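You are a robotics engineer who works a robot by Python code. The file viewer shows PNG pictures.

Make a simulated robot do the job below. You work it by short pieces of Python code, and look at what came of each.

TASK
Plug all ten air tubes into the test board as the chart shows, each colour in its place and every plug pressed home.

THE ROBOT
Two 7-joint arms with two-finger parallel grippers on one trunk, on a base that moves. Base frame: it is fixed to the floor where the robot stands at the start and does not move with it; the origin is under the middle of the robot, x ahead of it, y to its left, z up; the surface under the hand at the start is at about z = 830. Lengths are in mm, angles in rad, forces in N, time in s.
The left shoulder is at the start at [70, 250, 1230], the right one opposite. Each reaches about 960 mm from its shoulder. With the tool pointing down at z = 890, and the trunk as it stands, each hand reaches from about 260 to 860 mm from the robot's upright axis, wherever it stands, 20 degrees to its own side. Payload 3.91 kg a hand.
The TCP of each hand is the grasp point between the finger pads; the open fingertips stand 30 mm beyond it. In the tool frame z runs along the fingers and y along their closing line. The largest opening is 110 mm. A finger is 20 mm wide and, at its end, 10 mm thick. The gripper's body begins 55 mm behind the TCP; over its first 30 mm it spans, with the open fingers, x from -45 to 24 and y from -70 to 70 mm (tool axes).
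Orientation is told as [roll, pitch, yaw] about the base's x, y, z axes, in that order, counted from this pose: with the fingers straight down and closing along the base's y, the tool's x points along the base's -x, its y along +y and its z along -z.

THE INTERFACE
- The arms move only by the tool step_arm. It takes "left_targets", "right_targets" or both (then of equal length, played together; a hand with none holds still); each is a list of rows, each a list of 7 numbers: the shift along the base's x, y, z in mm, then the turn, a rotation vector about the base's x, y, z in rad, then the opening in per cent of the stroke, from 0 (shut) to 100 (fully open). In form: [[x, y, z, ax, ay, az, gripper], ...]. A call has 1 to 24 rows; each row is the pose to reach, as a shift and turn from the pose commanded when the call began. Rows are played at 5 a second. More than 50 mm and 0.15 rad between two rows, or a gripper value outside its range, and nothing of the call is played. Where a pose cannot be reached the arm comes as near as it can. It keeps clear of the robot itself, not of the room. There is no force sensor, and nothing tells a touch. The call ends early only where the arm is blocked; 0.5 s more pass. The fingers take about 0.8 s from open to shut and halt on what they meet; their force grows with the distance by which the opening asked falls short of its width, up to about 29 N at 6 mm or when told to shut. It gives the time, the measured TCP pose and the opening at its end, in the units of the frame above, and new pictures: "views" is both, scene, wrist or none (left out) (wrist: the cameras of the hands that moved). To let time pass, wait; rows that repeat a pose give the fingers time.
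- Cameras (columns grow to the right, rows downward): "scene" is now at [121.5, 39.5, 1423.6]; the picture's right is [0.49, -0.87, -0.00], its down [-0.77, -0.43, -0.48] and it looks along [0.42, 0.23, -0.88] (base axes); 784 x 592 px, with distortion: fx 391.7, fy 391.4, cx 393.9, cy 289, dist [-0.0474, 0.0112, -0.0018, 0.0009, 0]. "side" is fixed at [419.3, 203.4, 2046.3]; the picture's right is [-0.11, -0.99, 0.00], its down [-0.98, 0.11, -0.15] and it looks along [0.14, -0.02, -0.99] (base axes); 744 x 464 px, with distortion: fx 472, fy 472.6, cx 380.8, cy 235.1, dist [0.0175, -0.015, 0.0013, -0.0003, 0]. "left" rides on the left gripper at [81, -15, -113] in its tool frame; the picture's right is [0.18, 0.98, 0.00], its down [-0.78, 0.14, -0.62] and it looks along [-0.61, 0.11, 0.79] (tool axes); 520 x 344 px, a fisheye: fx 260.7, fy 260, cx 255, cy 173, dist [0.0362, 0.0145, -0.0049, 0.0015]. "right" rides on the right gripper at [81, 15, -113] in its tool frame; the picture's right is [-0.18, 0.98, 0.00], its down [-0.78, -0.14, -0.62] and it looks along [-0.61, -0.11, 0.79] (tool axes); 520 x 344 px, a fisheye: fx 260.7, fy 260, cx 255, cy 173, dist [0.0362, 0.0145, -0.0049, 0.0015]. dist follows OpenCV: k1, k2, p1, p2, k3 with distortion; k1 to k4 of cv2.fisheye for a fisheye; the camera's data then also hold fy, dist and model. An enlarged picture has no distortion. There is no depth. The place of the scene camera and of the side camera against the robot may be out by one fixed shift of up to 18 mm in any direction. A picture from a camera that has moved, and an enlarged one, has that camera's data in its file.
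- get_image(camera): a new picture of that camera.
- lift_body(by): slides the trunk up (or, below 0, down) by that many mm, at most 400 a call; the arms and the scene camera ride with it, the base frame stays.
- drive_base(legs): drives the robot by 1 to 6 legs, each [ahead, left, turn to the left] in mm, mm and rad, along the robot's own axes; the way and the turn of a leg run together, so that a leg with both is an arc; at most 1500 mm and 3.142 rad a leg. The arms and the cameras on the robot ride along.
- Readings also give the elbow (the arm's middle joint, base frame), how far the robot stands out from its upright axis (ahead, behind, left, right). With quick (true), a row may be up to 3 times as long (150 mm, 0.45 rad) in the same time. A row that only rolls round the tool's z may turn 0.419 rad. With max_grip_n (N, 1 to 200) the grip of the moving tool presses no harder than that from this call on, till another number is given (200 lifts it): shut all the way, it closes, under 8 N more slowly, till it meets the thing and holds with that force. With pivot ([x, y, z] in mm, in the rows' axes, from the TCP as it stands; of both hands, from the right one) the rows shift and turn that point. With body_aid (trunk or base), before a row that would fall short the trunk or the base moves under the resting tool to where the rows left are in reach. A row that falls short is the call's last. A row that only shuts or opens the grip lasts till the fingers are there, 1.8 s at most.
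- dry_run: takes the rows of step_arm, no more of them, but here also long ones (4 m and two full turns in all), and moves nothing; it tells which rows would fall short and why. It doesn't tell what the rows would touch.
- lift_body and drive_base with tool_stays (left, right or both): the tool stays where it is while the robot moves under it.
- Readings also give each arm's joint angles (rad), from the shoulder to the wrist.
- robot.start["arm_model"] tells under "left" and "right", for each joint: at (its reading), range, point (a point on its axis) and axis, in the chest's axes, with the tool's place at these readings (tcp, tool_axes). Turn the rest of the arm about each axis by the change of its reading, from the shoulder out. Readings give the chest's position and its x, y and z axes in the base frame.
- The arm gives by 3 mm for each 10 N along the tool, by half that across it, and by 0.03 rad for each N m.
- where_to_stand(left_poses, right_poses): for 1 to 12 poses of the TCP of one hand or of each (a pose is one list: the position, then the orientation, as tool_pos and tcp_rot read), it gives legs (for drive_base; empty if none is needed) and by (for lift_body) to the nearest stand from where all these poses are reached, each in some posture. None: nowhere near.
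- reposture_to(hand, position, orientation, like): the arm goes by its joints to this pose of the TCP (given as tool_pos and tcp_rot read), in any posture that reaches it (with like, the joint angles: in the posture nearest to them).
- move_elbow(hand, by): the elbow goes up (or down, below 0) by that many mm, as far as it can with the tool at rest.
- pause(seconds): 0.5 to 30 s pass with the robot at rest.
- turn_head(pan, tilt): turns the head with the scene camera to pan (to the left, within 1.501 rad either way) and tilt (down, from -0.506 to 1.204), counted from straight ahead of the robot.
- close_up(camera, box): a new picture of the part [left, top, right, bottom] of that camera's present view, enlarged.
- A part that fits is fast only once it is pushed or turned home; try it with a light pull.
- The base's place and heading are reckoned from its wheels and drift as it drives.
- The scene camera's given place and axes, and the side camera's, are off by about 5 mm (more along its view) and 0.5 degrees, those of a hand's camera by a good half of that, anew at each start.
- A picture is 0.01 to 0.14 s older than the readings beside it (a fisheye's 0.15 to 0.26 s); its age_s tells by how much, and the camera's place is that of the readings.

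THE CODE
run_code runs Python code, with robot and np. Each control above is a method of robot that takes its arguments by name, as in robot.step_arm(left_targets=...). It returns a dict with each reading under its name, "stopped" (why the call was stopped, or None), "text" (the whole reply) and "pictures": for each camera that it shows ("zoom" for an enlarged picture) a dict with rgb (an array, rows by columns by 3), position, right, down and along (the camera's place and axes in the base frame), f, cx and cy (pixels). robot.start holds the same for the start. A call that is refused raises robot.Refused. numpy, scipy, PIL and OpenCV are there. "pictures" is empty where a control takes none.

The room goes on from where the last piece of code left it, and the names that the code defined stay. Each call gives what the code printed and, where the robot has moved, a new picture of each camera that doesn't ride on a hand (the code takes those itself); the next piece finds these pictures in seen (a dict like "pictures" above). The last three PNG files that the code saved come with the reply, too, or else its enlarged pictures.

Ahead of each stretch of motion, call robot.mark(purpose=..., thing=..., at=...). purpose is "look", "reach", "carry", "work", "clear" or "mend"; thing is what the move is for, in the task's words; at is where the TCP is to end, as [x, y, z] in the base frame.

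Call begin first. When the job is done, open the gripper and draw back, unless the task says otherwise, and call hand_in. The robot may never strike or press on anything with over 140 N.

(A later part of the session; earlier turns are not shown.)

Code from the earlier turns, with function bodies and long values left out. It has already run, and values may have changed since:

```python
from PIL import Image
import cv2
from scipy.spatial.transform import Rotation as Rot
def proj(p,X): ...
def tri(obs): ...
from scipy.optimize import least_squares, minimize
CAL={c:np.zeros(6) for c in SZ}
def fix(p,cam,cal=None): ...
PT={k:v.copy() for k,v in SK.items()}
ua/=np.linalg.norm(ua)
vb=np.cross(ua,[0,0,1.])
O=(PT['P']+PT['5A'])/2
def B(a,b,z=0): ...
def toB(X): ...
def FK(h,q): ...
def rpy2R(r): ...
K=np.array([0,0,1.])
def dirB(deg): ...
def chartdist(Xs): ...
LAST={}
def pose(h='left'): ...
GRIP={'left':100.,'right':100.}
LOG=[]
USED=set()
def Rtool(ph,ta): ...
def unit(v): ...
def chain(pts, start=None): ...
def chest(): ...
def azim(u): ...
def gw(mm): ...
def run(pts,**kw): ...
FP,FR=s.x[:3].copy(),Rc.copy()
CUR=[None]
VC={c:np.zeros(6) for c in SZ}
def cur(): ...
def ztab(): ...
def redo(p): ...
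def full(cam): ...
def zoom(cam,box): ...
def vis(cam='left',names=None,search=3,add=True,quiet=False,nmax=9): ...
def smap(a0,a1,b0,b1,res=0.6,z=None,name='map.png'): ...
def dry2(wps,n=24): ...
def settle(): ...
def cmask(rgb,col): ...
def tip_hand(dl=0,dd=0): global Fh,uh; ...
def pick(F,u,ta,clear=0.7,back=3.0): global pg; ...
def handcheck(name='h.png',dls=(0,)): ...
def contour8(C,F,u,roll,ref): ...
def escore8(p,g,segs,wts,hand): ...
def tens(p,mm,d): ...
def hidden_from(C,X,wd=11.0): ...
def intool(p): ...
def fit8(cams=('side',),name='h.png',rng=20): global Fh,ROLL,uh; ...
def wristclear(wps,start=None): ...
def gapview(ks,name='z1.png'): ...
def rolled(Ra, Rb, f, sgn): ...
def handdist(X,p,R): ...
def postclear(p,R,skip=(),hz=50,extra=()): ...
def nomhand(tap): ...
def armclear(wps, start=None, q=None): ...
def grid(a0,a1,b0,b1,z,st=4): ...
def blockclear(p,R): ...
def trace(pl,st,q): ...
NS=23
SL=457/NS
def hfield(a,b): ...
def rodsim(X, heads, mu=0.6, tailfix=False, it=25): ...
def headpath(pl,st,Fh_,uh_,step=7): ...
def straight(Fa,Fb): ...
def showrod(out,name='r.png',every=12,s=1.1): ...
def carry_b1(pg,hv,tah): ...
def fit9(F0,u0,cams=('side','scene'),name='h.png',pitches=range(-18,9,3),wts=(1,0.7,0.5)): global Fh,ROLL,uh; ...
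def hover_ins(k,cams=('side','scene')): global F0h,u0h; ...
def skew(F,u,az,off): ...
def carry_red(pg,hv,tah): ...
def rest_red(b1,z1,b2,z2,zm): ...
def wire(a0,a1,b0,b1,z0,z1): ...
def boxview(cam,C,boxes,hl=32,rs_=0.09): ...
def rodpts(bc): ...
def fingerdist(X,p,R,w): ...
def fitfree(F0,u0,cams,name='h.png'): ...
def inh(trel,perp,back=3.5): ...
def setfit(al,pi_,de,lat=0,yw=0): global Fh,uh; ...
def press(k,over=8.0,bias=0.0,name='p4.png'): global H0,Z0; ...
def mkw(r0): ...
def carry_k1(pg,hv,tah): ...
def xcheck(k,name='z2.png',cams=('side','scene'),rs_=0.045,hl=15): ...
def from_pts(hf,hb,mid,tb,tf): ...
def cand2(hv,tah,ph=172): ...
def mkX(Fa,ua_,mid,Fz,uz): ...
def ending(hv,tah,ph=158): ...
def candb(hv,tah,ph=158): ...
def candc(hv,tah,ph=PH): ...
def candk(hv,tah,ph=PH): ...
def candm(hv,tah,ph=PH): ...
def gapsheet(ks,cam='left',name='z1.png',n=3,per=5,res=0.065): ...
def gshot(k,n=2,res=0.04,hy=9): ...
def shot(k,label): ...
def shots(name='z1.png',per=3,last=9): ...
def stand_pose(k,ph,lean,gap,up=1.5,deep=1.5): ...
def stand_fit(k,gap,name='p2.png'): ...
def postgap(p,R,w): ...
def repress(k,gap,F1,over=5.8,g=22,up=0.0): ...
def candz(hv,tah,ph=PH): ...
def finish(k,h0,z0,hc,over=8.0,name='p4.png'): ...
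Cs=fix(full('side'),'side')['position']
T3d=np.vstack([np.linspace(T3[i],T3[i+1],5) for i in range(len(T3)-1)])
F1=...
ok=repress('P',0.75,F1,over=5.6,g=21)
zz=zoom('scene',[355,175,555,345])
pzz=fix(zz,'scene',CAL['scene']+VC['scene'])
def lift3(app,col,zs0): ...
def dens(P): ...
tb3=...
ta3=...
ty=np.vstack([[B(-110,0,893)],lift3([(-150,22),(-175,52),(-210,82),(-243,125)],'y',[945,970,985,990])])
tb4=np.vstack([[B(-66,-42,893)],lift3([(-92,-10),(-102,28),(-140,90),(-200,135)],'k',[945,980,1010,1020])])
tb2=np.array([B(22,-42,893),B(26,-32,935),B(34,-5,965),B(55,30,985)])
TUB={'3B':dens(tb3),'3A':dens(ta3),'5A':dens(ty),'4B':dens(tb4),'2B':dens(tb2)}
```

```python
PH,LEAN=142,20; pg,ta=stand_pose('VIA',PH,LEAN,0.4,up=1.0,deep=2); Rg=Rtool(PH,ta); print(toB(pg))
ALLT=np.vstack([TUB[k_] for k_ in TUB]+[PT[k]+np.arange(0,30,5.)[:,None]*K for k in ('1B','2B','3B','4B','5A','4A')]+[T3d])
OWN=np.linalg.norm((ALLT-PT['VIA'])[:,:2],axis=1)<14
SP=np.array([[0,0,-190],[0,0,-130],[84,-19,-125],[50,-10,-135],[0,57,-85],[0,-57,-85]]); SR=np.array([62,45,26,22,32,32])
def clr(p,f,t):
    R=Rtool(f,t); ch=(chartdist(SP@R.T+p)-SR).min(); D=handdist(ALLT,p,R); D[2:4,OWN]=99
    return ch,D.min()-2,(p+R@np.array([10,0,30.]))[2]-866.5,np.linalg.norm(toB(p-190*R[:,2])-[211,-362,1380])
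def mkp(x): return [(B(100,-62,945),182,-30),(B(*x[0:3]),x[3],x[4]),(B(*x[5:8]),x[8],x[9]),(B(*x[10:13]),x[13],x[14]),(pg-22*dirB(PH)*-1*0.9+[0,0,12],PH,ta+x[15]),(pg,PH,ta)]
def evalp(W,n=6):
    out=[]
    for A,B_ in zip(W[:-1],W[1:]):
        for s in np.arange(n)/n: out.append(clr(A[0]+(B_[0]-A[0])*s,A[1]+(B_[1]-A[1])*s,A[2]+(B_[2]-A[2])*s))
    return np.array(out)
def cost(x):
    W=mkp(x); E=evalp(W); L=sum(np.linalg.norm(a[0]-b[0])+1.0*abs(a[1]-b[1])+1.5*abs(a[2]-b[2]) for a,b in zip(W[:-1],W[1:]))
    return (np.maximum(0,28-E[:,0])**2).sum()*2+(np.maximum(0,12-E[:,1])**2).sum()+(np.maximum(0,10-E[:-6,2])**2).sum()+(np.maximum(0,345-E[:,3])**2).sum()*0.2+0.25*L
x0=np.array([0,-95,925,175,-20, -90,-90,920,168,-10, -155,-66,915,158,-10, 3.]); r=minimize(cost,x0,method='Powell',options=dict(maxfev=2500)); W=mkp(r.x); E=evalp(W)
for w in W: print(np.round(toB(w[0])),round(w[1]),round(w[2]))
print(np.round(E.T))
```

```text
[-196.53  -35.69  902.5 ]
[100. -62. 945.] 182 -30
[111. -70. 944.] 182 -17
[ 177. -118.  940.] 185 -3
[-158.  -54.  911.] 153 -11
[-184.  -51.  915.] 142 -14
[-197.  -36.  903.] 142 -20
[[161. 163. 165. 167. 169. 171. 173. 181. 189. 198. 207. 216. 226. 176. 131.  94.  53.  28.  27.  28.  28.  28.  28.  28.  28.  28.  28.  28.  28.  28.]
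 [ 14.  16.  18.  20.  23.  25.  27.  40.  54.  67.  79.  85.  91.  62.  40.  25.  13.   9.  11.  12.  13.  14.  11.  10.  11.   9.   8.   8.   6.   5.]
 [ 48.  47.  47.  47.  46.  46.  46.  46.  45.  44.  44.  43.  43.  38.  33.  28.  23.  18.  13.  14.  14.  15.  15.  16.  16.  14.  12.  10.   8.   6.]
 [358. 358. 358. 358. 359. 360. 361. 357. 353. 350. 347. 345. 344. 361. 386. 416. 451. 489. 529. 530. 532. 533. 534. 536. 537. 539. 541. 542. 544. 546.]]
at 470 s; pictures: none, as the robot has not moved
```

```python
import inspect
p0,R0=pose(); print('now',toB(p0))
PH,LEAN=142,20
pg,ta=stand_pose('VIA',142,20,0.4,up=1.0,deep=2); print('pg',toB(pg),ta)
for k in USED: print(k,np.round(toB(PT[k]),1))
W=[(p0,186,-33.),(p0+[0,0,26],186,-33.),(B(100,-62,945),182,-28),(B(60,-95,932),174,-9),(B(10,-86,925),169,-7),(B(-158,-54,911),153,-11),(B(-184,-51,915),142,-14),(pg,142,ta)]
np.set_printoptions(suppress=True,linewidth=200,precision=1)
E=evalp(W,n=8); print(E)
```

```text
now [108.82 -11.18 904.2 ]
pg [-196.53  -35.69  902.5 ] -20.000000000000007
4A [-66.   -0.  864.5]
AIR [ 62.  108.1 869.6]
SHB [-326.1   94.1  866.5]
2A [ 22.   -0.  864.5]
VIA [-204.1  -25.9  866.5]
P [110.   -0.  864.6]
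3B [-22.  -42.  864.5]
DRB [326.1  94.  866.5]
5A [-110.     0.   864.5]
SHA [-204.1   94.1  866.5]
2B [ 22.  -42.  864.5]
3A [-22.    0.  864.5]
CLA [204.  -26.  866.5]
4B [-66.  -42.  864.5]
VIB [-326.1  -25.9  866.5]
1A [ 66.   -0.  864.5]
1B [ 66.  -42.  864.6]
DRA [204.1  94.  866.5]
CLB [326.1 -26.1 866.5]
JET [-70.  108.1 869.5]
[[170.   -0.4   7.1 417.6]
 [169.7   1.4  10.3 415.1]
 [169.4   2.9  13.6 412.7]
 [169.2   4.4  16.8 410.2]
 [169.    6.1  20.1 407.8]
 [168.9   7.8  23.3 405.4]
 [168.8   9.4  26.6 403. ]
 [168.7  11.   29.8 400.6]
 [168.7  12.6  33.1 398.2]
 [167.5   8.   34.9 393.2]
 [166.4   3.8  36.6 388.1]
 [165.4   4.4  38.4 383.1]
 [164.4   6.1  40.2 378.2]
 [163.6   7.8  42.  373.3]
 [162.9   9.7  43.7 368.5]
 [162.3  11.6  45.5 363.7]
 [161.8  13.9  47.3 359. ]
 [157.4  13.3  45.5 360.4]
 [152.9  14.5  43.7 362.1]
 [148.3  16.9  42.  364.4]
 [143.8  20.5  40.4 367.1]
 [139.2  24.7  38.8 370.2]
 [134.6  29.   37.2 373.8]
 [130.   33.1  35.7 377.7]
 [125.4  37.1  34.3 382.1]
 [121.2  35.   33.5 386.2]
 [117.1  33.   32.6 390.4]
 [113.2  31.9  31.8 394.6]
 [109.4  32.1  30.9 399. ]
 [105.8  32.5  30.1 403.3]
 [102.4  30.3  29.2 407.8]
 [ 99.2  28.   28.4 412.3]
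 [ 94.4  25.5  27.5 416.9]
 [ 78.1  24.2  25.7 429.3]
 [ 63.   16.1  23.9 442.3]
 [ 49.6  16.   22.1 455.8]
 [ 38.5   7.3  20.3 469.8]
 [ 30.4  11.6  18.5 484.1]
 [ 26.2   0.7  16.7 498.9]
 [ 23.7   3.1  14.9 513.9]
 [ 26.6  10.6  13.1 529.2]
 [ 27.2  11.8  13.6 530.2]
 [ 27.8  12.8  14.1 531.2]
 [ 28.5  12.7  14.6 532.2]
 [ 28.4  13.5  15.  533.2]
 [ 28.4  11.7  15.5 534.2]
 [ 28.4  10.1  16.  535.2]
 [ 28.4   9.7  16.5 536.3]
 [ 28.5  10.5  17.  537.3]
 [ 28.3   9.3  15.4 538.5]
 [ 28.1   8.4  13.8 539.8]
 [ 28.    7.8  12.2 541. ]
 [ 27.9   7.6  10.6 542.3]
 [ 27.9   6.9   9.1 543.7]
 [ 28.    5.6   7.5 545. ]
 [ 28.2   4.6   5.9 546.4]]
at 470 s; pictures: none, as the robot has not moved
```

```python
from scipy.optimize import minimize
def build(x):
    W=[(p0+[0,0,26],186,-33.)]
    for r in x.reshape(-1,5): W.append((B(r[0],r[1],r[2]),r[3]*1.0,r[4]*1.0))
    W+=[(B(-184,-51,915),142,-14),(pg,142,ta)]
    return W
x0=np.array([[100,-62,945,182,-28],[55,-95,935,174,-9],[-60,-76,922,162,-8],[-130,-62,914,155,-10],[-160,-54,912,151,-11.]],float).ravel()
def cost(x,n=8):
    W=build(x); E=evalp(W[:-1],n=n)
    c=(np.maximum(0,28-E[:,0])**2).sum()*1+(np.maximum(0,9-E[:,1])**2).sum()*1+(np.maximum(0,10-E[:,2])**2).sum()+(np.maximum(0,350-E[:,3])**2).sum()*0.2
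    P=np.array([w[0] for w in W]); A=np.array([[w[1],w[2]] for w in W])
    c+=0.3*np.linalg.norm(np.diff(P,axis=0),axis=1).sum()+0.6*np.linalg.norm(np.diff(A,axis=0),axis=1).sum()
    return c
import time; t=time.time(); print(cost(x0),time.time()-t)
rng=np.random.default_rng(0); x=x0.copy(); c=cost(x); t=time.time(); it=0
while time.time()-t<40:
    y=x.copy(); i=rng.integers(5); y[5*i:5*i+5]+=rng.normal(0,1,5)*[4,3,3,2,2]*rng.choice([0.3,1,2]); cy=cost(y); it+=1
    if cy<c: x,c=y,cy
print(it,c); print(x.reshape(-1,5)); E=evalp(build(x),n=12); print(E.min(0)); print(E[::2])
```

```text
632.3208444758319 0.016562938690185547
2571 153.37549324948594
[[  95.4  -27.   956.9  184.7  -31.6]
 [  51.3  -60.2  956.8  167.5  -16.8]
 [ -76.5  -80.8  942.7  150.6   -9.2]
 [-126.   -81.9  932.1  137.    -4.9]
 [-169.   -54.5  914.2  138.8  -10.2]]
[ 27.8   4.3   5.4 371.1]
[[168.7  12.6  33.1 398.2]
 [166.5  11.7  37.5 393.9]
 [164.5  10.8  41.9 389.7]
 [162.5   9.9  46.4 385.5]
 [160.6   9.2  50.8 381.3]
 [158.9  10.7  55.2 377.1]
 [157.3  13.5  59.6 373.1]
 [156.2   9.5  59.3 371.7]
 [154.5   9.2  59.1 371.1]
 [147.6  11.9  58.9 371.3]
 [140.   13.8  58.8 372.3]
 [132.4   9.   58.7 374. ]
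 [124.7  11.7  58.7 376.4]
 [107.6  10.3  56.4 386.1]
 [ 91.4   8.1  54.1 396.7]
 [ 76.5  19.9  51.8 408.4]
 [ 63.7  14.6  49.5 421. ]
 [ 53.7  17.8  47.3 434.6]
 [ 40.7  20.7  45.  449. ]
 [ 36.9  21.2  43.3 456.3]
 [ 33.7  25.1  41.6 463.8]
 [ 31.2  20.4  39.9 471.4]
 [ 29.3  14.4  38.2 479.2]
 [ 28.3   9.9  36.5 487. ]
 [ 28.1  10.1  34.8 495.1]
 [ 28.8   9.9  31.8 501.5]
 [ 27.9  10.1  28.7 508. ]
 [ 27.9  10.3  25.6 514.5]
 [ 29.2   9.4  22.6 521.1]
 [ 31.5   9.   19.5 527.7]
 [ 34.9   9.1  16.4 534.4]
 [ 34.4   9.8  16.5 534.8]
 [ 33.7   9.9  16.6 535.2]
 [ 32.5   9.6  16.7 535.7]
 [ 31.2   9.6  16.8 536.2]
 [ 29.8   9.9  16.9 536.8]
 [ 28.5  10.5  17.  537.3]
 [ 28.2   9.   14.9 539. ]
 [ 28.    8.   12.7 540.6]
 [ 27.9   7.6  10.6 542.3]
 [ 27.9   6.4   8.5 544.1]
 [ 28.1   4.9   6.5 546. ]]
at 470 s; pictures: none, as the robot has not moved
```

```python
W=[(p0,186,-33.),(p0+[0,0,27],186,-33.),(B(100,-36,957),184,-29),(B(62,-92,942),170,-11),(B(-76,-86,936),151,-8),(B(-126,-81,931),138,-5),(B(-169,-54.5,914.5),139,-10),(B(-184,-51,915),142,-14),(pg,142,ta)]
E=evalp(W,n=8)
for i in range(len(W)-1): print(i,E[8*i:8*i+8].min(0), E[8*i:8*i+8,1])
g=gw(22); plan=[(w[0],w[1],w[2],GRIP['left'] if i<2 else g) for i,w in enumerate(W[1:])]
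np.set_printoptions(precision=2)
q=trace(plan,(p0,186,-33.,GRIP['left']),np.array(LAST['left_joints']) if 'left_joints' in LAST else None)
print([k for k in LAST.keys()])
print(dry2(chain(plan)))
print(postgap(pg,Rtool(142,ta),22))
```

```text
0 [168.7  -0.4   7.1 400. ] [-0.4  1.5  3.   4.6  6.3  8.1  9.7 11.4]
1 [164.2   7.6  34.1 370.5] [13.1 11.7 10.2  8.8  8.1  7.6  9.2 11.1]
2 [130.3  10.6  45.9 365.4] [13.  10.6 11.  12.1 15.7 19.9 24.1 29.4]
3 [ 46.   23.9  39.1 372.2] [35.2 31.8 34.7 29.1 30.5 29.5 23.9 28.2]
4 [ 27.4   8.8  34.3 452.3] [23.8 23.  24.  24.5 19.1 13.9 10.7  8.8]
5 [ 27.4   8.7  18.8 495.9] [ 9.1  9.1  9.7  9.9 10.   9.5  9.5  8.7]
6 [ 29.5   9.1  16.7 534.6] [ 9.1  9.6 10.1  9.8  9.6  9.6  9.7 10. ]
7 [ 27.9   4.6   5.9 537.3] [10.5  9.3  8.4  7.8  7.6  6.9  5.6  4.6]
[109. -11. 931.] 186 -33 q [ 0.98  0.89 -1.85  2.17  0.25 -1.43  1.99] margin 0.35 j4 worst 0 elbow [ 439.  -69. 1228.] wrist [  98. -114. 1091.]
[100. -36. 957.] 184 -29 q [ 1.01  0.89 -1.84  2.26  0.34 -1.46  1.95] margin 0.25 j4 worst 0 elbow [ 441.  -67. 1237.] wrist [  94. -128. 1123.]
[ 62. -92. 942.] 170 -11 q [ 1.05  0.82 -1.85  2.24  0.66 -1.34  1.71] margin 0.25 j4 worst 0 elbow [ 415.  -49. 1234.] wrist [  68. -128. 1129.]
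[-76. -86. 936.] 151 -8 q [ 1.11  0.46 -1.82  2.    0.86 -1.33  1.45] margin 0.30 j4 worst 0 elbow [ 280.   -2. 1215.] wrist [ -63. -109. 1124.]
[-126.  -81.  931.] 138 -5 q [ 1.15  0.34 -1.83  1.85  0.98 -1.29  1.19] margin 0.55 j4 worst 0 elbow [ 228.    6. 1220.] wrist [-115.  -93. 1120.]
[-169.  -54.  914.] 139 -10 q [ 1.13  0.26 -1.82  1.72  0.91 -1.23  1.19] margin 0.66 j2 worst 0 elbow [ 198.    2. 1210.] wrist [-147.  -79. 1102.]
[-184.  -51.  915.] 142 -14 q [ 1.12  0.23 -1.82  1.71  0.83 -1.23  1.27] margin 0.64 j2 worst 0 elbow [ 189.   -1. 1205.] wrist [-156.  -87. 1099.]
[-197.  -36.  903.] 142 -20 q [ 1.1   0.22 -1.83  1.67  0.7  -1.17  1.31] margin 0.63 j2 worst 0 elbow [ 186.   -6. 1197.] wrist [-157.  -87. 1081.]
['stopped', 'taken', 'time_s', 'left_tool_pos', 'left_tcp_rot', 'left_gripper_width', 'left_joint angles', 'left_elbow', 'right_tool_pos', 'right_tcp_rot', 'right_gripper_width', 'right_joint angles', 'right_elbow', 'trunk travel left (down, up)', 'robot x, y, heading', 'stands out', 'chest position', 'chest axes', 'head pan, tilt', "right joints allow a turn about the tool's z of", "left joints allow a turn about the tool's z of"]
every row is in reach
(5.6, 'VIA')
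at 470 s; pictures: scene, side
```

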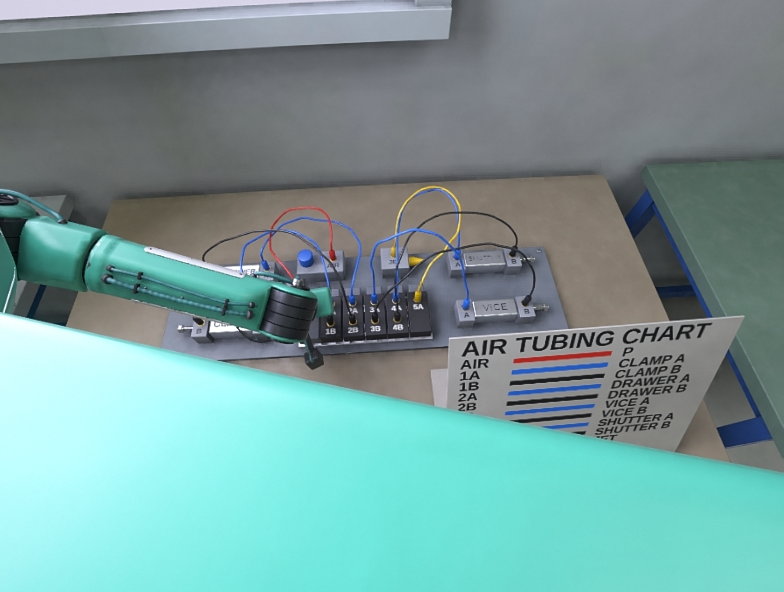

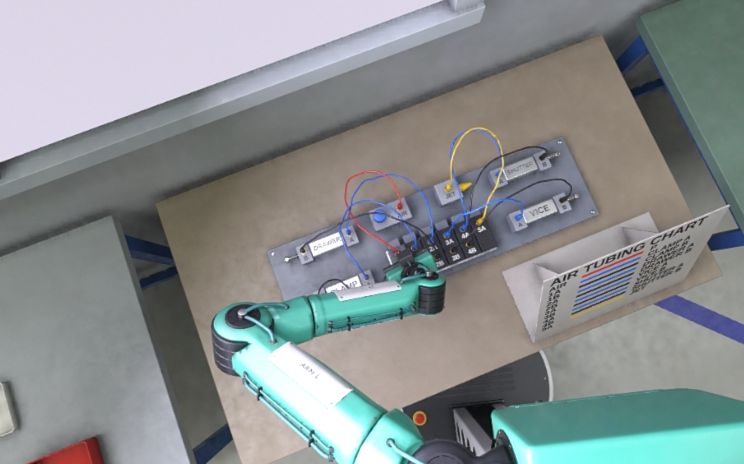

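```python
robot.mark(purpose='mend',thing='blue plug in VICE A, still 0.5 mm proud',at=list(map(float,pg)))
ok=run(plan[:-1],vmax=24,settle=True); settle(); print(ok,toB(pose()[0]),LAST['stopped'])
im=robot.get_image(camera='left')['pictures']['left']['rgb']; Image.fromarray(im).resize((1040,688),Image.LANCZOS).save('p1.png')
```

```text
STOPPED: stopped in row 18 (left hand): the arm was blocked; the commanded pose is now the measured one
short by 137.3733058639143 time_s: 474.5
left_tool_pos: [501.7, -31.7, 925.7]
left_tcp_rot: [-0.118, 0.488, -0.645]
left_gripper_width: 32.2
left_joint angles: [1.201, 0.349, -1.869, 1.644, 1.59, -1.478, 0.709]
left_elbow: [517.3, 268.8, 1239.1]
right_tool_pos: [392.3, -702.8, 1220.2]
right_tcp_rot: [0.0, 0.001, -1.098]
right_gripper_width: 110.0
right_joint angles: [1.365, 2.0, -1.353, 2.107, -1.484, 1.552, -1.927]
right_elbow: [19.1, -722.2, 1414.4]
left joints allow a turn about the tool's z of: [3.665, -2.269]
trunk travel left (down, up): [-816.0, 124.0]
robot x, y, heading: [89.1, -102.3, 0.003]
stands out: [552.0
t 474.5 left [501.7, -31.7, 925.7] [-0.118, 0.488, -0.645] w 32.2 q [1.201, 0.349, -1.869, 1.644, 1.59, -1.478, 0.709] elbow [517.3, 268.8, 1239.1] chest [94.4, -103.7, 1380.9]
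False [-49.34 -76.96 926.  ] None
at 475 s; pictures: scene, side, p1.png
```

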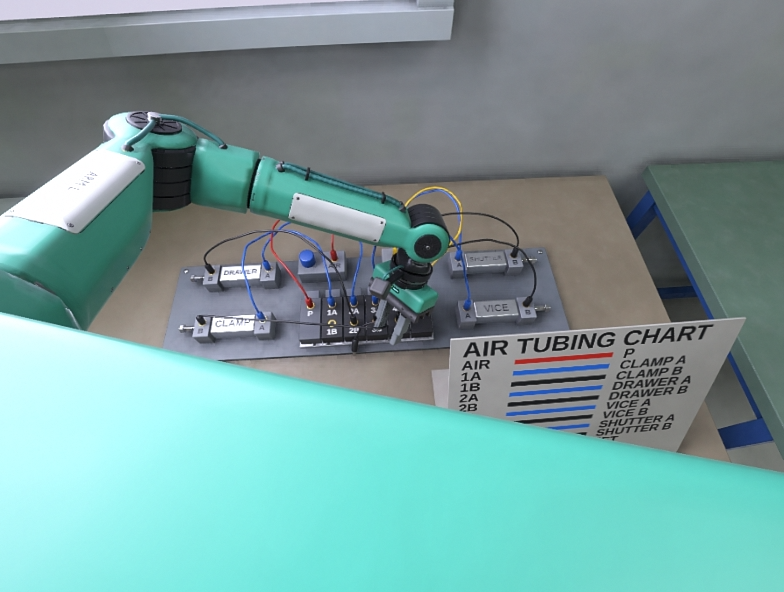

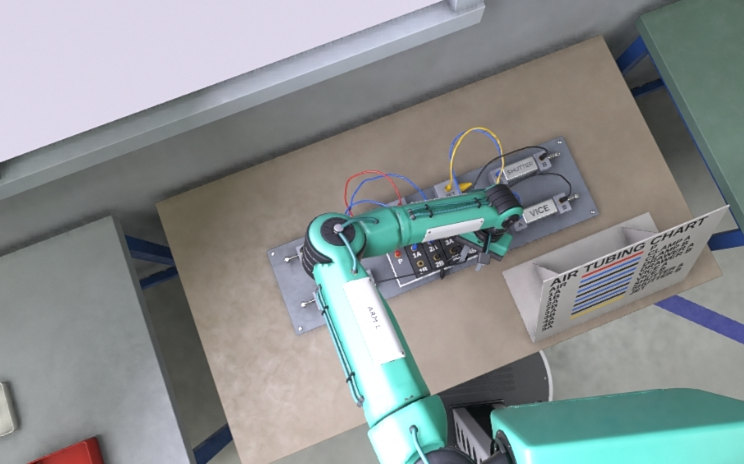

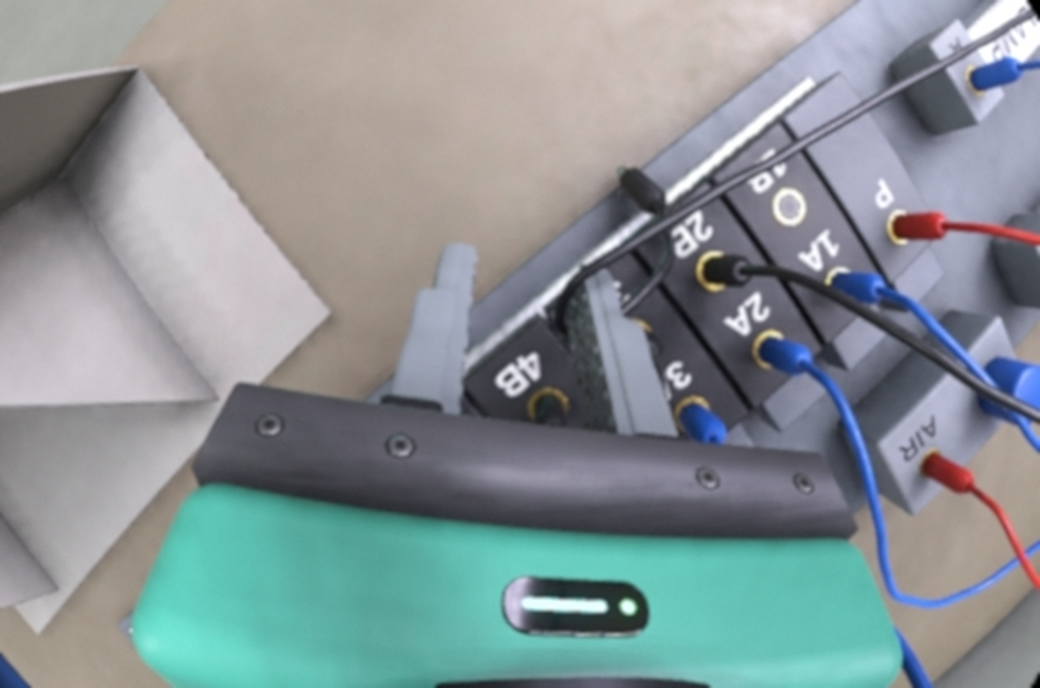

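```python
print(LAST['left_tool_pos'],LAST['left_tcp_rot'],LAST['left_gripper_width'],LAST['left_joint angles'])
tp,tR=pose(); print(toB(tp)); print('axes (board)',[ (round(tR[:,i]@ua,3),round(tR[:,i]@vb,3),round(tR[2,i],3)) for i in range(3)])
def zs(cam,box,n=3):
    ps=[robot.close_up(camera=cam,box=box)['pictures']['zoom'] for i in range(n)]
    p=dict(ps[0]); p['rgb']=np.mean([q['rgb'] for q in ps],0).astype(np.uint8); return p
Z1=zs('scene',[320,270,450,370]); Image.fromarray(Z1['rgb']).save('z1.png')
Z2=zs('left',[230,60,390,220]); Image.fromarray(Z2['rgb']).save('z2.png')
Z3=zs('scene',[160,270,330,370]); Image.fromarray(Z3['rgb']).save('z3.png')
```

```text
[502.1, -31.3, 926.0] [-0.121, 0.487, -0.646] 32.2 [1.201, 0.356, -1.869, 1.648, 1.588, -1.477, 0.705]
[-49.34 -76.96 926.  ]
axes (board) [(np.float64(0.513), np.float64(-0.854), np.float64(-0.083)), (np.float64(0.858), np.float64(0.509), np.float64(0.072)), (np.float64(0.019), np.float64(0.108), np.float64(-0.994))]
at 475 s; pictures: z1.png, z2.png, z3.png
```

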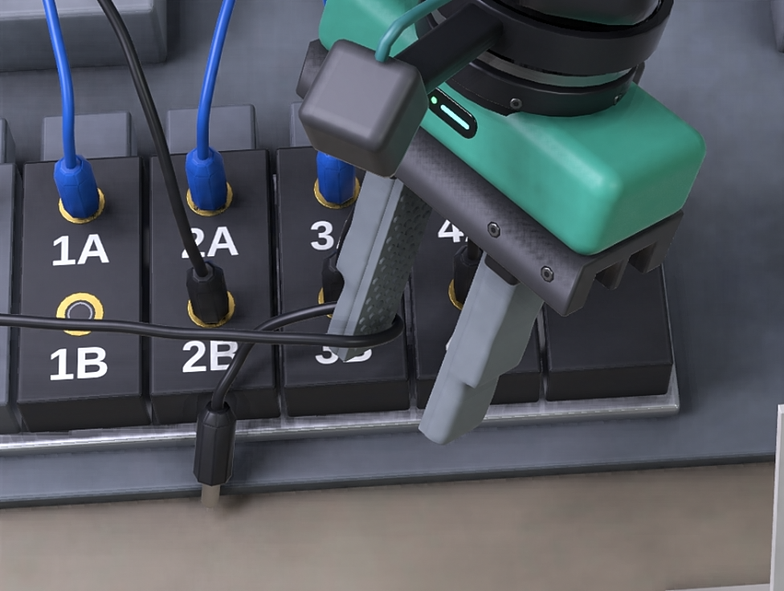

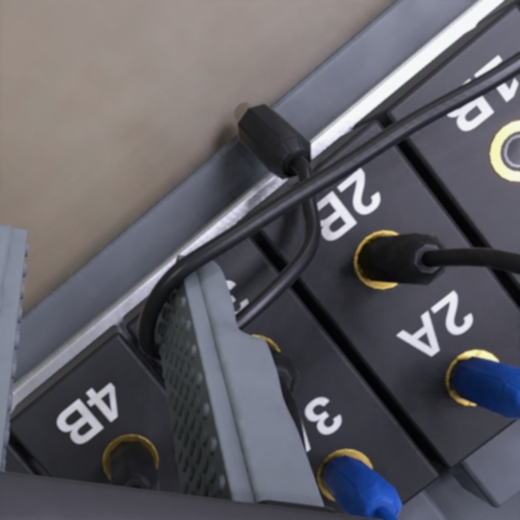

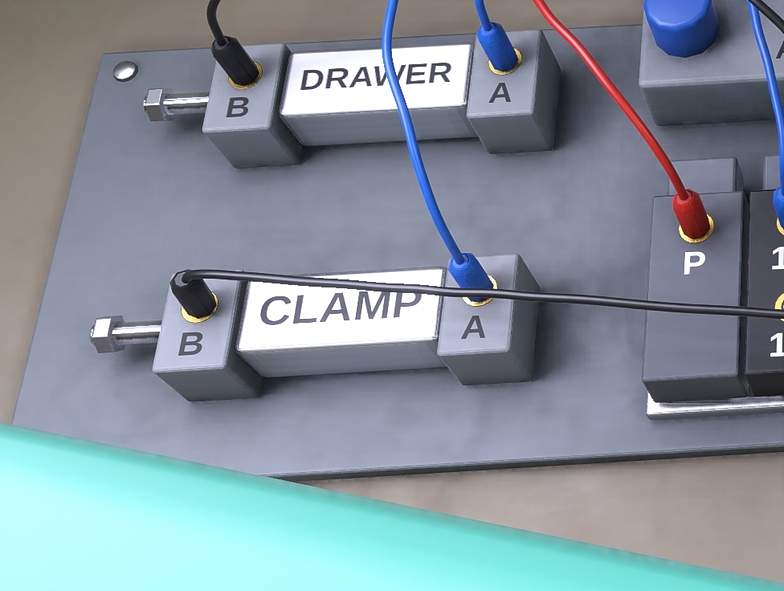

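```python
import types
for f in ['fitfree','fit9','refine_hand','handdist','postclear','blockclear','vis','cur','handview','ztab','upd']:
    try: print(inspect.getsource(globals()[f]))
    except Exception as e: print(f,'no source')
print('ztab',ztab(),'SL,NS',SL,NS,'FP',FP,'ua',ua,'vb',vb,'O',O)
print('T3d',np.round(T3d[::3],0) if hasattr(T3d,'shape') else T3d)
print(type(TUB), list(TUB.keys()) if isinstance(TUB,dict) else len(TUB))
```

```text
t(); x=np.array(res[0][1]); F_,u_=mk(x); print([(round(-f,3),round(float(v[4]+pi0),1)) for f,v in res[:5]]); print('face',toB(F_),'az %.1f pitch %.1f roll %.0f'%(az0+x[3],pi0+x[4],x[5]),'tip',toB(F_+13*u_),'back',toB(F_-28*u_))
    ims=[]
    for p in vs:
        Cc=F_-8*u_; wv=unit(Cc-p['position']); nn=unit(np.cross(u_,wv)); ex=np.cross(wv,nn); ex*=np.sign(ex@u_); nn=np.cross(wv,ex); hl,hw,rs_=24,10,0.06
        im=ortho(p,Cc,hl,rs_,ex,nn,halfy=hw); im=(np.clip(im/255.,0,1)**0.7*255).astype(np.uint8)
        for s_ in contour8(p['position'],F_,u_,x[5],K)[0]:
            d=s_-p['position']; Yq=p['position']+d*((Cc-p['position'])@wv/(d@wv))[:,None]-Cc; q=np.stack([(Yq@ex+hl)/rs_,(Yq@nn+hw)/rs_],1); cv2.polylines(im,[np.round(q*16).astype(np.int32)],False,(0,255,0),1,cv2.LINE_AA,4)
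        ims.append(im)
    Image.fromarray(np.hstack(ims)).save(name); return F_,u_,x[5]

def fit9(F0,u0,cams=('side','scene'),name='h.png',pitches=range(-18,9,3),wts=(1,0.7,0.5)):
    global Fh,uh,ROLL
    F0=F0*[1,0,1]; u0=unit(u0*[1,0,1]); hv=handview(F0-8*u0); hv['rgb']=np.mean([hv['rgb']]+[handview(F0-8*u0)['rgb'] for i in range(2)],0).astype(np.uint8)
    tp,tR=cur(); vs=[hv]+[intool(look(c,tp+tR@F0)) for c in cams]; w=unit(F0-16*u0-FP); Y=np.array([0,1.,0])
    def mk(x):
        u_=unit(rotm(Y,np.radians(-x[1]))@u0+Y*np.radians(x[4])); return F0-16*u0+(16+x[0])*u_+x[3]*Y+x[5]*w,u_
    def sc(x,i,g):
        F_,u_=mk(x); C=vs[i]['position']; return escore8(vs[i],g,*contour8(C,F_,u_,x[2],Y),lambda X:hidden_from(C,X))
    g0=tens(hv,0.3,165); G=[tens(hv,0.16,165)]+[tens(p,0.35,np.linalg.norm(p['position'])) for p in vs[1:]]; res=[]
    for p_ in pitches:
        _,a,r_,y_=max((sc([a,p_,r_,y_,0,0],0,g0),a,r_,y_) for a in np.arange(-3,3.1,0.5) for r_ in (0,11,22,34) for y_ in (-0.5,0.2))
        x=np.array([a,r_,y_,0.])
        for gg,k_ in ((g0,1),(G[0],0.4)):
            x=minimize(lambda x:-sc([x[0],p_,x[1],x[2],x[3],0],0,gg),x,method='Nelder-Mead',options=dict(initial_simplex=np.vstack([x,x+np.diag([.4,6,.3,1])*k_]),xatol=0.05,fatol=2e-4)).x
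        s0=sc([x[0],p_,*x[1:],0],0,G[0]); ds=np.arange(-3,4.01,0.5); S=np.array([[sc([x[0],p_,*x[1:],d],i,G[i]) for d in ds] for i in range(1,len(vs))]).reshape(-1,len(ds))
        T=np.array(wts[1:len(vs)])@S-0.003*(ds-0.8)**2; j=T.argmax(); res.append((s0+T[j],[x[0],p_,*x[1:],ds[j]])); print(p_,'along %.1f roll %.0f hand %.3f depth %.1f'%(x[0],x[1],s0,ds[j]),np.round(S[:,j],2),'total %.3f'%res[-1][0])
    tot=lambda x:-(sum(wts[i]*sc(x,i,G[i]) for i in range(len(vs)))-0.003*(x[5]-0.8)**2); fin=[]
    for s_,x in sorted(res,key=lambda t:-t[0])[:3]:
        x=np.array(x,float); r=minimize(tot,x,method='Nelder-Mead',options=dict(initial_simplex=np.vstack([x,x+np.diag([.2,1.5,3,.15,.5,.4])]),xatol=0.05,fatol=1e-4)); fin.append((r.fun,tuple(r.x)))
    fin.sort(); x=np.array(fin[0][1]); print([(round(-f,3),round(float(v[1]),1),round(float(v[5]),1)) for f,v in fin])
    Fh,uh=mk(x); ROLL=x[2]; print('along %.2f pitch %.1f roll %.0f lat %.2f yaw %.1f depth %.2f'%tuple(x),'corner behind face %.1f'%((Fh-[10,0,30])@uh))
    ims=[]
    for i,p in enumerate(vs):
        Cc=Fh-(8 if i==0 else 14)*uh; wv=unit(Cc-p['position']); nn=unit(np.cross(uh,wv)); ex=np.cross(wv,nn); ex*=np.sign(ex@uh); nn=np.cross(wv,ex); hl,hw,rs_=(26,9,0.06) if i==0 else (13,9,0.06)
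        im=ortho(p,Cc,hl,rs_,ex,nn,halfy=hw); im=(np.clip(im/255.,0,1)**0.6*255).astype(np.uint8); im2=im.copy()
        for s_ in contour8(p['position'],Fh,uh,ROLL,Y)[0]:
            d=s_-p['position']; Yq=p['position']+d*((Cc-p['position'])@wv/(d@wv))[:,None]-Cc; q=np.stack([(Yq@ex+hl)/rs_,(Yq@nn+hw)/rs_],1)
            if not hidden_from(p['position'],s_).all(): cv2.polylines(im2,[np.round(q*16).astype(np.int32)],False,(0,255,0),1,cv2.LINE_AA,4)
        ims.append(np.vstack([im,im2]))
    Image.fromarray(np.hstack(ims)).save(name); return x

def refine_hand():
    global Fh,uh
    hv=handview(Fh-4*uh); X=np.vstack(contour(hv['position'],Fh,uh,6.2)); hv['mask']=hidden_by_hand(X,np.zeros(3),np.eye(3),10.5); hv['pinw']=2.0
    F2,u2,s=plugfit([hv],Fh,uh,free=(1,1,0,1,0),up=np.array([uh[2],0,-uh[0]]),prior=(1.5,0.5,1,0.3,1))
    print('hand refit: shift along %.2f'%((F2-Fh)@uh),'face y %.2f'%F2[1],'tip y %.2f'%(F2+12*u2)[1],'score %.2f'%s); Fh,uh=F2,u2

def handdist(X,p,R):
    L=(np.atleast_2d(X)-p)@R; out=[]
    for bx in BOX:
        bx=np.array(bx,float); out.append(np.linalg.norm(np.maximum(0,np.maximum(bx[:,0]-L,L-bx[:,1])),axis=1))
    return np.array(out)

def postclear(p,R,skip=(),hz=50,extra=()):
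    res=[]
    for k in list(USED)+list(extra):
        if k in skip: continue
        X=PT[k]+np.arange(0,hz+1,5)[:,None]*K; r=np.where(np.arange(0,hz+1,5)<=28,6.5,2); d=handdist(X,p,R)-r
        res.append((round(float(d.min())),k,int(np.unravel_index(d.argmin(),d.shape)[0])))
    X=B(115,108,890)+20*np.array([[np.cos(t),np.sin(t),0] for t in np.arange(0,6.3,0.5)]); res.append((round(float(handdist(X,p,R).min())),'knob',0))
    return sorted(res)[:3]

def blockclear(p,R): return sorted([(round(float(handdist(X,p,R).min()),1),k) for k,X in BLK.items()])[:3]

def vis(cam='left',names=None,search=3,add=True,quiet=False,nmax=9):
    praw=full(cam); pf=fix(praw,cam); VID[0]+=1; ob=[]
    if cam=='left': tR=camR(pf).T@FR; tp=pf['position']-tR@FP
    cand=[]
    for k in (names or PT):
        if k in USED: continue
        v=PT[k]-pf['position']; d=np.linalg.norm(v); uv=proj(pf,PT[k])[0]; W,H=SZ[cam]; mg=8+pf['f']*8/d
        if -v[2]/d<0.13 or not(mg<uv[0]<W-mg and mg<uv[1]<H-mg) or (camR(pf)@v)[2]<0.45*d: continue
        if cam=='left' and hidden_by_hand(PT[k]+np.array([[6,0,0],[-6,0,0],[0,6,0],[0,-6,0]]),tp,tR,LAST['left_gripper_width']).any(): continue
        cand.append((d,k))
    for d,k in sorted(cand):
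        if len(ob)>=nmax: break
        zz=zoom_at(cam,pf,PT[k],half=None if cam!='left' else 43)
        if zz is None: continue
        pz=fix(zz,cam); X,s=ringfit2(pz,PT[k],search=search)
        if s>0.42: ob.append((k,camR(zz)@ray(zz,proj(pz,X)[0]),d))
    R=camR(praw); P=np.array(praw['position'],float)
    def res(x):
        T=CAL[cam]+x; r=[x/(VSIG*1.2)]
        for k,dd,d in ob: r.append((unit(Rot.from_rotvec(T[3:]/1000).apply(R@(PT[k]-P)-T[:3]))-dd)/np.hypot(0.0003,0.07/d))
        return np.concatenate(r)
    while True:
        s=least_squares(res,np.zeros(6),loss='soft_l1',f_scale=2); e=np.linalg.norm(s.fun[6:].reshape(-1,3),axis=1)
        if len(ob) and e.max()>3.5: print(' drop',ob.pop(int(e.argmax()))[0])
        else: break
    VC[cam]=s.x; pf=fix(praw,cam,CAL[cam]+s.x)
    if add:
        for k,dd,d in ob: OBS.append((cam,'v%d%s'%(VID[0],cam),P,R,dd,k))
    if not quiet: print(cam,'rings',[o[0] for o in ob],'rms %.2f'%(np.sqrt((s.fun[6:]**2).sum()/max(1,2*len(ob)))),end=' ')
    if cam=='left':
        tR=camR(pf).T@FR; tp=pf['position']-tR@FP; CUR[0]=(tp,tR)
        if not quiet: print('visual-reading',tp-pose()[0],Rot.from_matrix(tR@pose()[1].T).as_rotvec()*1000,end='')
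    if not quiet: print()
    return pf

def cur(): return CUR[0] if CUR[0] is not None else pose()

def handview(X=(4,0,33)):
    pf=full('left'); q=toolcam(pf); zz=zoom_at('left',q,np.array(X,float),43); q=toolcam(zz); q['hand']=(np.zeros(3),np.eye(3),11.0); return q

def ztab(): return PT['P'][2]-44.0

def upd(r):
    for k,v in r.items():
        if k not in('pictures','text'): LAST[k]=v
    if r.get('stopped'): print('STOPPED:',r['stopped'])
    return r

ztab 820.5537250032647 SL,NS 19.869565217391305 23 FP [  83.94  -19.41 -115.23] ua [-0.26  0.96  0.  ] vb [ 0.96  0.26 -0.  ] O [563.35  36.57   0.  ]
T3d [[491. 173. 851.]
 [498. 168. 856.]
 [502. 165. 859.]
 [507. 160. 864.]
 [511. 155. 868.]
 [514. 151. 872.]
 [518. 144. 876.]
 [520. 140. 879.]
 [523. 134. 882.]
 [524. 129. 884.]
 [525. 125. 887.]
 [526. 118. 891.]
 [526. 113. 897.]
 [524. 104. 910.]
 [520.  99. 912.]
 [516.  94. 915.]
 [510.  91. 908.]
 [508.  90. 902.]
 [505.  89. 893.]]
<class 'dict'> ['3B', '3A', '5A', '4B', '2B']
at 475 s; pictures: none, as the robot has not moved
```

```python
vis(add=False)
c=CAL['scene']; Z1f=fix(Z1,'scene',c); Z2f=fix(Z2,'left',CAL['left']+VC['left'])
# plug: tip, face, back
for nm,a,b in (('tip',(210,503),(238,108)),('face',(213,478),(250,120)),('back',(218,405),(302,165)),('wrap apex',(399,324),(148,330))):
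    X,e=tri([(Z1f,a),(Z2f,b)]); print(nm,toB(X),e)
tp,tR=cur()
for y in (17,27,-17,-27):
    print(y,[np.round(toB(tp+tR@np.array([x,y,30.])),1) for x in (-10,10)])
Zs=zs('side',[420,215,520,290]); Image.fromarray(Zs['rgb']).save('z1.png')
for k in ['CLB','CLA','2B','3B','4B','P','1A']: pass
gapsheet(['CLB','CLA','P','1A','2A','2B','3A','3B','4B','DRA'],cam='scene',name='z2.png')
```

```text
left rings [] rms 0.00 visual-reading [-35.88  -7.14 -22.43] [  40.58  298.21 -158.99]
tip [ 26.06 -98.57 829.  ] [0.12445502273653045, 0.12445502273648852]
face [ 24.11 -93.4  838.7 ] [0.11394869992499128, 0.1139486999250377]
back [ 21.07 -75.63 860.24] [0.8239149486216576, 0.8239149486216706]
wrap apex [-39.33 -73.49 910.7 ] [1.3855856992153897, 1.3855856992153646]
17 [array([-36. , -99.6, 872.2]), array([ -23.3, -114.5,  876.4])]
27 [array([-28.4, -93.1, 872.3]), array([ -15.7, -108. ,  876.5])]
-17 [array([ -61.9, -121.7,  872. ]), array([ -49.2, -136.6,  876.2])]
-27 [array([ -69.5, -128.2,  872. ]), array([ -56.8, -143.1,  876.1])]
at 475 s; pictures: z1.png, z2.png
```

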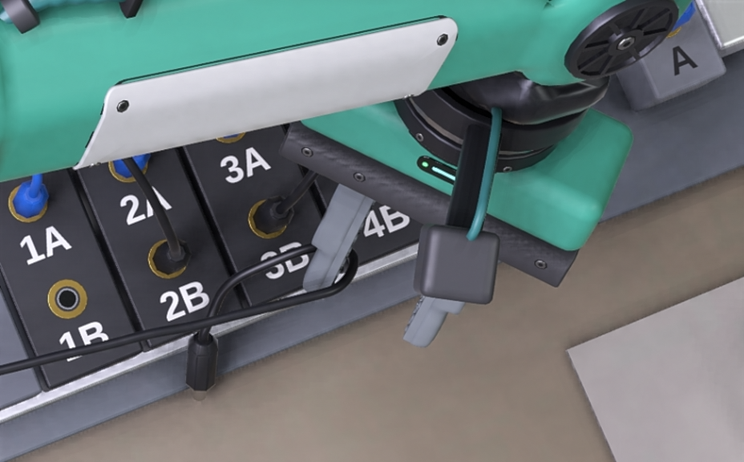

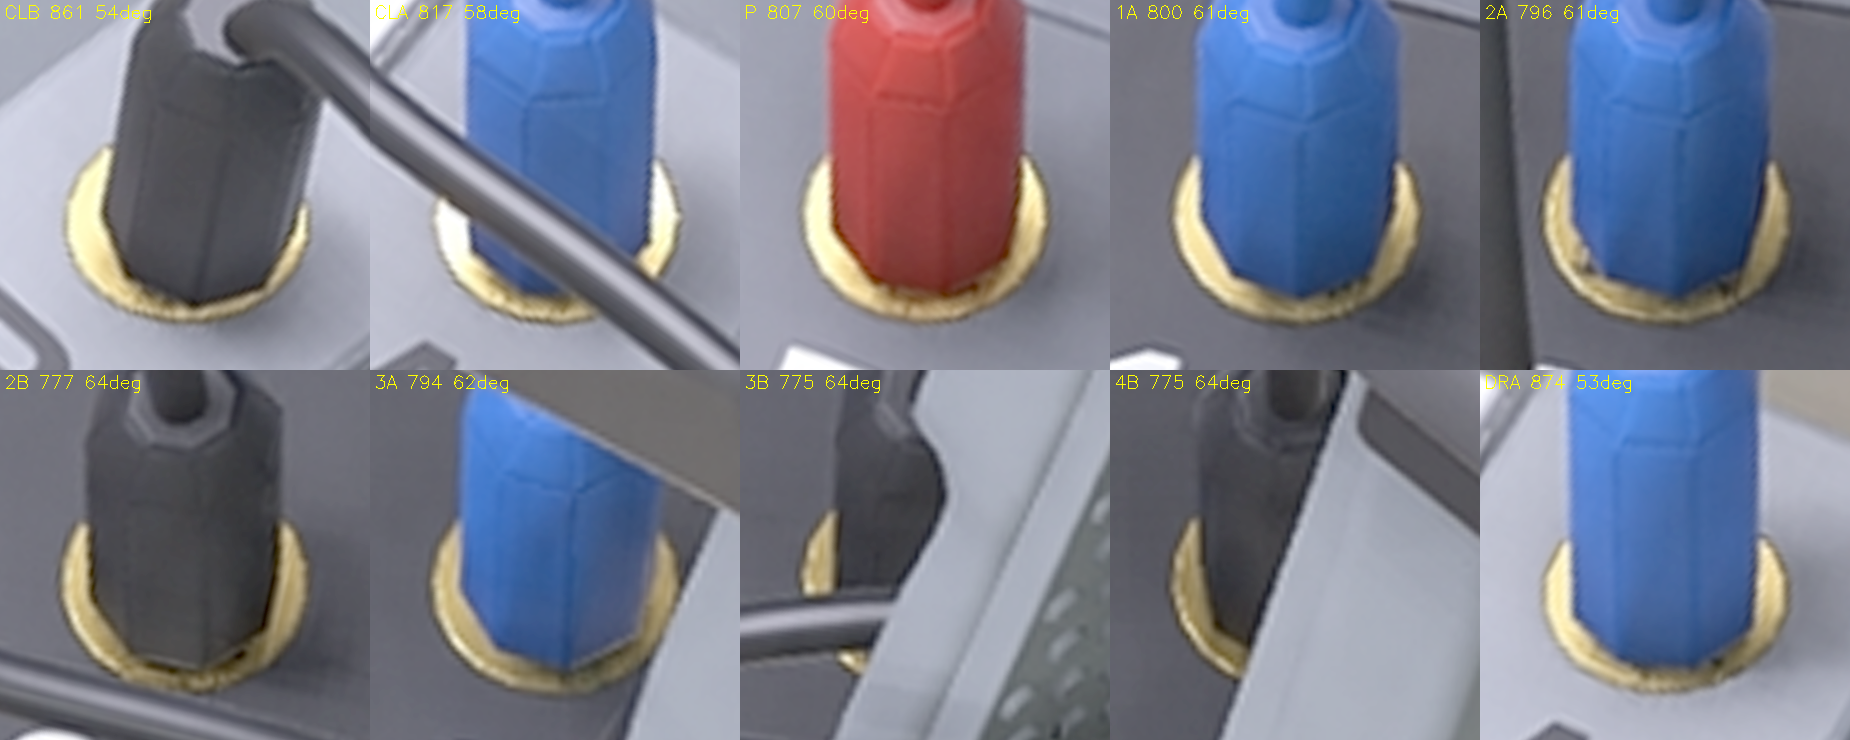

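```python
print(rpy2R(LAST['left_tcp_rot'])); print(Rot.from_euler('xyz',LAST['left_tcp_rot']).as_matrix()@np.diag([-1,1,-1]))
r=robot.get_image(camera='left'); print({k:v for k,v in r['pictures']['left'].items() if k!='rgb'})
print(R0, CAL, VC)
```

```text
[[-0.96  0.26  0.1 ]
 [ 0.27  0.96  0.05]
 [-0.08  0.07 -0.99]]
[[-0.71  0.55 -0.44]
 [ 0.53  0.83  0.18]
 [ 0.47 -0.11 -0.88]]
{'position': array([ 486.2,  -21.2, 1064. ]), 'right': array([ 0.42,  0.91, -0.02]), 'down': array([ 0.9 , -0.41,  0.16]), 'along': array([ 0.14, -0.09, -0.99]), 'f': 260.7, 'cx': 255.0, 'cy': 173.0, 'fy': 260.0, 'dist': array([ 0.04,  0.01, -0.  ,  0.  ]), 'model': 'fisheye', 'age_s': 0.175}
[[-0.78 -0.36  0.51]
 [-0.3   0.93  0.2 ]
 [-0.55  0.   -0.84]] {'side': array([ 5.5 ,  5.97,  7.62, -1.23, -0.25, -3.96]), 'scene': array([ 8.7 ,  8.23,  1.1 ,  5.79,  2.09, -0.15]), 'left': array([-3.68, -1.44, -4.39, -3.03,  1.65, -0.34]), 'right': array([ 0.66,  0.25, -1.82, -1.7 , -2.31,  0.5 ]), 'scene0': array([12.34,  4.81,  2.79,  5.99,  2.38,  0.08])} {'side': array([ 0.  ,  0.  ,  0.05, -0.  , -0.  , -0.  ]), 'scene': array([0., 0., 0., 0., 0., 0.]), 'left': array([0., 0., 0., 0., 0., 0.]), 'right': array([0., 0., 0., 0., 0., 0.])}
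at 475 s; pictures: none, as the robot has not moved
```

```python
R0=np.diag([-1.,1.,-1.]); CUR[0]=None; VC['left']=np.zeros(6)
mine=set('p0 R0 W E q g x y c cy t it i rng x0 cost build plan pg ta PH LEAN f n Z1 Z2 Z3 zs X e a b k r im ok nm Zs Z1f Z2f tp tR'.split())
import dis
def gl(code):
    s={i.argval for i in dis.get_instructions(code) if i.opname=='LOAD_GLOBAL'}
    for c_ in code.co_consts:
        if isinstance(c_,types.CodeType): s|=gl(c_)
    return s
for n_,f_ in list(globals().items()):
    if isinstance(f_,types.FunctionType) and f_.__globals__ is globals():
        s_=gl(f_.__code__)&mine
        if s_: print(n_,s_)
tp,tR=pose(); print(toB(tp),[(round(tR[:,i]@ua,3),round(tR[:,i]@vb,3),round(tR[2,i],3)) for i in range(3)])
t_,T_,P_,W_=FK('left',np.array(LAST['left_joint angles'])); C_,Rc_=chest(); print('FK check',C_+Rc_@t_-tp,Rot.from_matrix(Rc_@T_@tR.T).as_rotvec())
vis(add=False)
for y_ in (17,27,-17,-27): print(y_,[np.round(toB(tp+tR@np.array([x_,y_,30.])),1) for x_ in (-10,10)])
print('postclear',postclear(tp,tR), 'postgap',postgap(tp,tR,32))
for l in LOG[-2:]:
    print(len(l[2]),l[3]['left_tool_pos'],l[3]['left_tcp_rot'])
```

```text
rpy2R {'R0'}
R2rpy {'R0'}
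pick {'pg'}
_pick {'pg'}
mkw {'tR', 'pg'}
mkp {'ta', 'pg', 'PH'}
cost {'build'}
build {'p0', 'pg', 'ta'}
[-49.34 -76.96 926.  ] [(np.float64(0.699), np.float64(-0.541), np.float64(0.468)), (np.float64(0.652), np.float64(0.751), np.float64(-0.107)), (np.float64(0.294), np.float64(-0.38), np.float64(-0.877))]
FK check [-3.65 -0.69  2.47] [ 0. -0.  0.]
left rings [] rms 0.00 visual-reading [0.18 0.24 0.39] [ 0.64 -0.51  1.42]
17 [array([-36.4, -70.2, 893.2]), array([-22.5, -81. , 902.5])]
27 [array([-29.9, -62.7, 892.1]), array([-15.9, -73.5, 901.5])]
-17 [array([-58.6, -95.7, 896.8]), array([ -44.6, -106.5,  906.2])]
-27 [array([ -65.1, -103.2,  897.9]), array([ -51.1, -114. ,  907.2])]
postclear [(20, '3B', 2), (23, '4B', 3), (43, '3A', 0)] postgap (13.2, '3B')
13 [524.0, 138.7, 905.5] [0.004, -0.575, 0.368]
23 [501.7, -31.7, 925.7] [-0.118, 0.488, -0.645]
at 475 s; pictures: none, as the robot has not moved
```

```python
Za=zs('scene',[330,170,550,340]); Image.fromarray(Za['rgb']).resize((1176,888),Image.LANCZOS).save('z1.png')
Zb=zs('side',[420,115,600,280]); Image.fromarray(Zb['rgb']).resize((Zb['rgb'].shape[1]*2,Zb['rgb'].shape[0]*2),Image.LANCZOS).save('z2.png')
Zc=zs('left',[255,110,345,200]); Image.fromarray((np.clip(Zc['rgb']/255.,0,1)**0.6*255).astype(np.uint8)).resize((900,900),Image.LANCZOS).save('z3.png')
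Z1f=fix(zs('scene',[320,270,450,370]),'scene'); Z2f=fix(redo(zs('left',[230,60,390,220])),'left')
for nm,a,b in (('tip',(210,503),(238,108)),('face',(213,478),(250,120)),('back',(218,405),(302,165)),('wrap apex',(399,324),(148,330)),('front corner',(362,340),(180,268))):
    X,e=tri([(Z1f,a),(Z2f,b)]); print(nm,toB(X),'tool',tR.T@(X-tp),e)
```

```text
tip [ 26.12 -98.25 828.1 ] tool [ 18.45  43.66 116.13] [0.14527399476832709, 0.14527399476831573]
face [ 24.18 -93.04 837.75] tool [ 18.8   45.27 105.12] [0.12550927964033504, 0.12550927964035236]
back [ 21.2  -75.12 859.05] tool [16.99 54.51 78.75] [0.8544703845379279, 0.8544703845379662]
wrap apex [-39.5  -72.83 909.23] tool [-3.2  11.3  16.03] [1.2135492119479028, 1.2135492119479225]
front corner [-27.08 -79.63 914.95] tool [11.83 13.69 17.24] [1.9354777352501034, 1.9354777352500967]
at 475 s; pictures: z1.png, z2.png, z3.png
```

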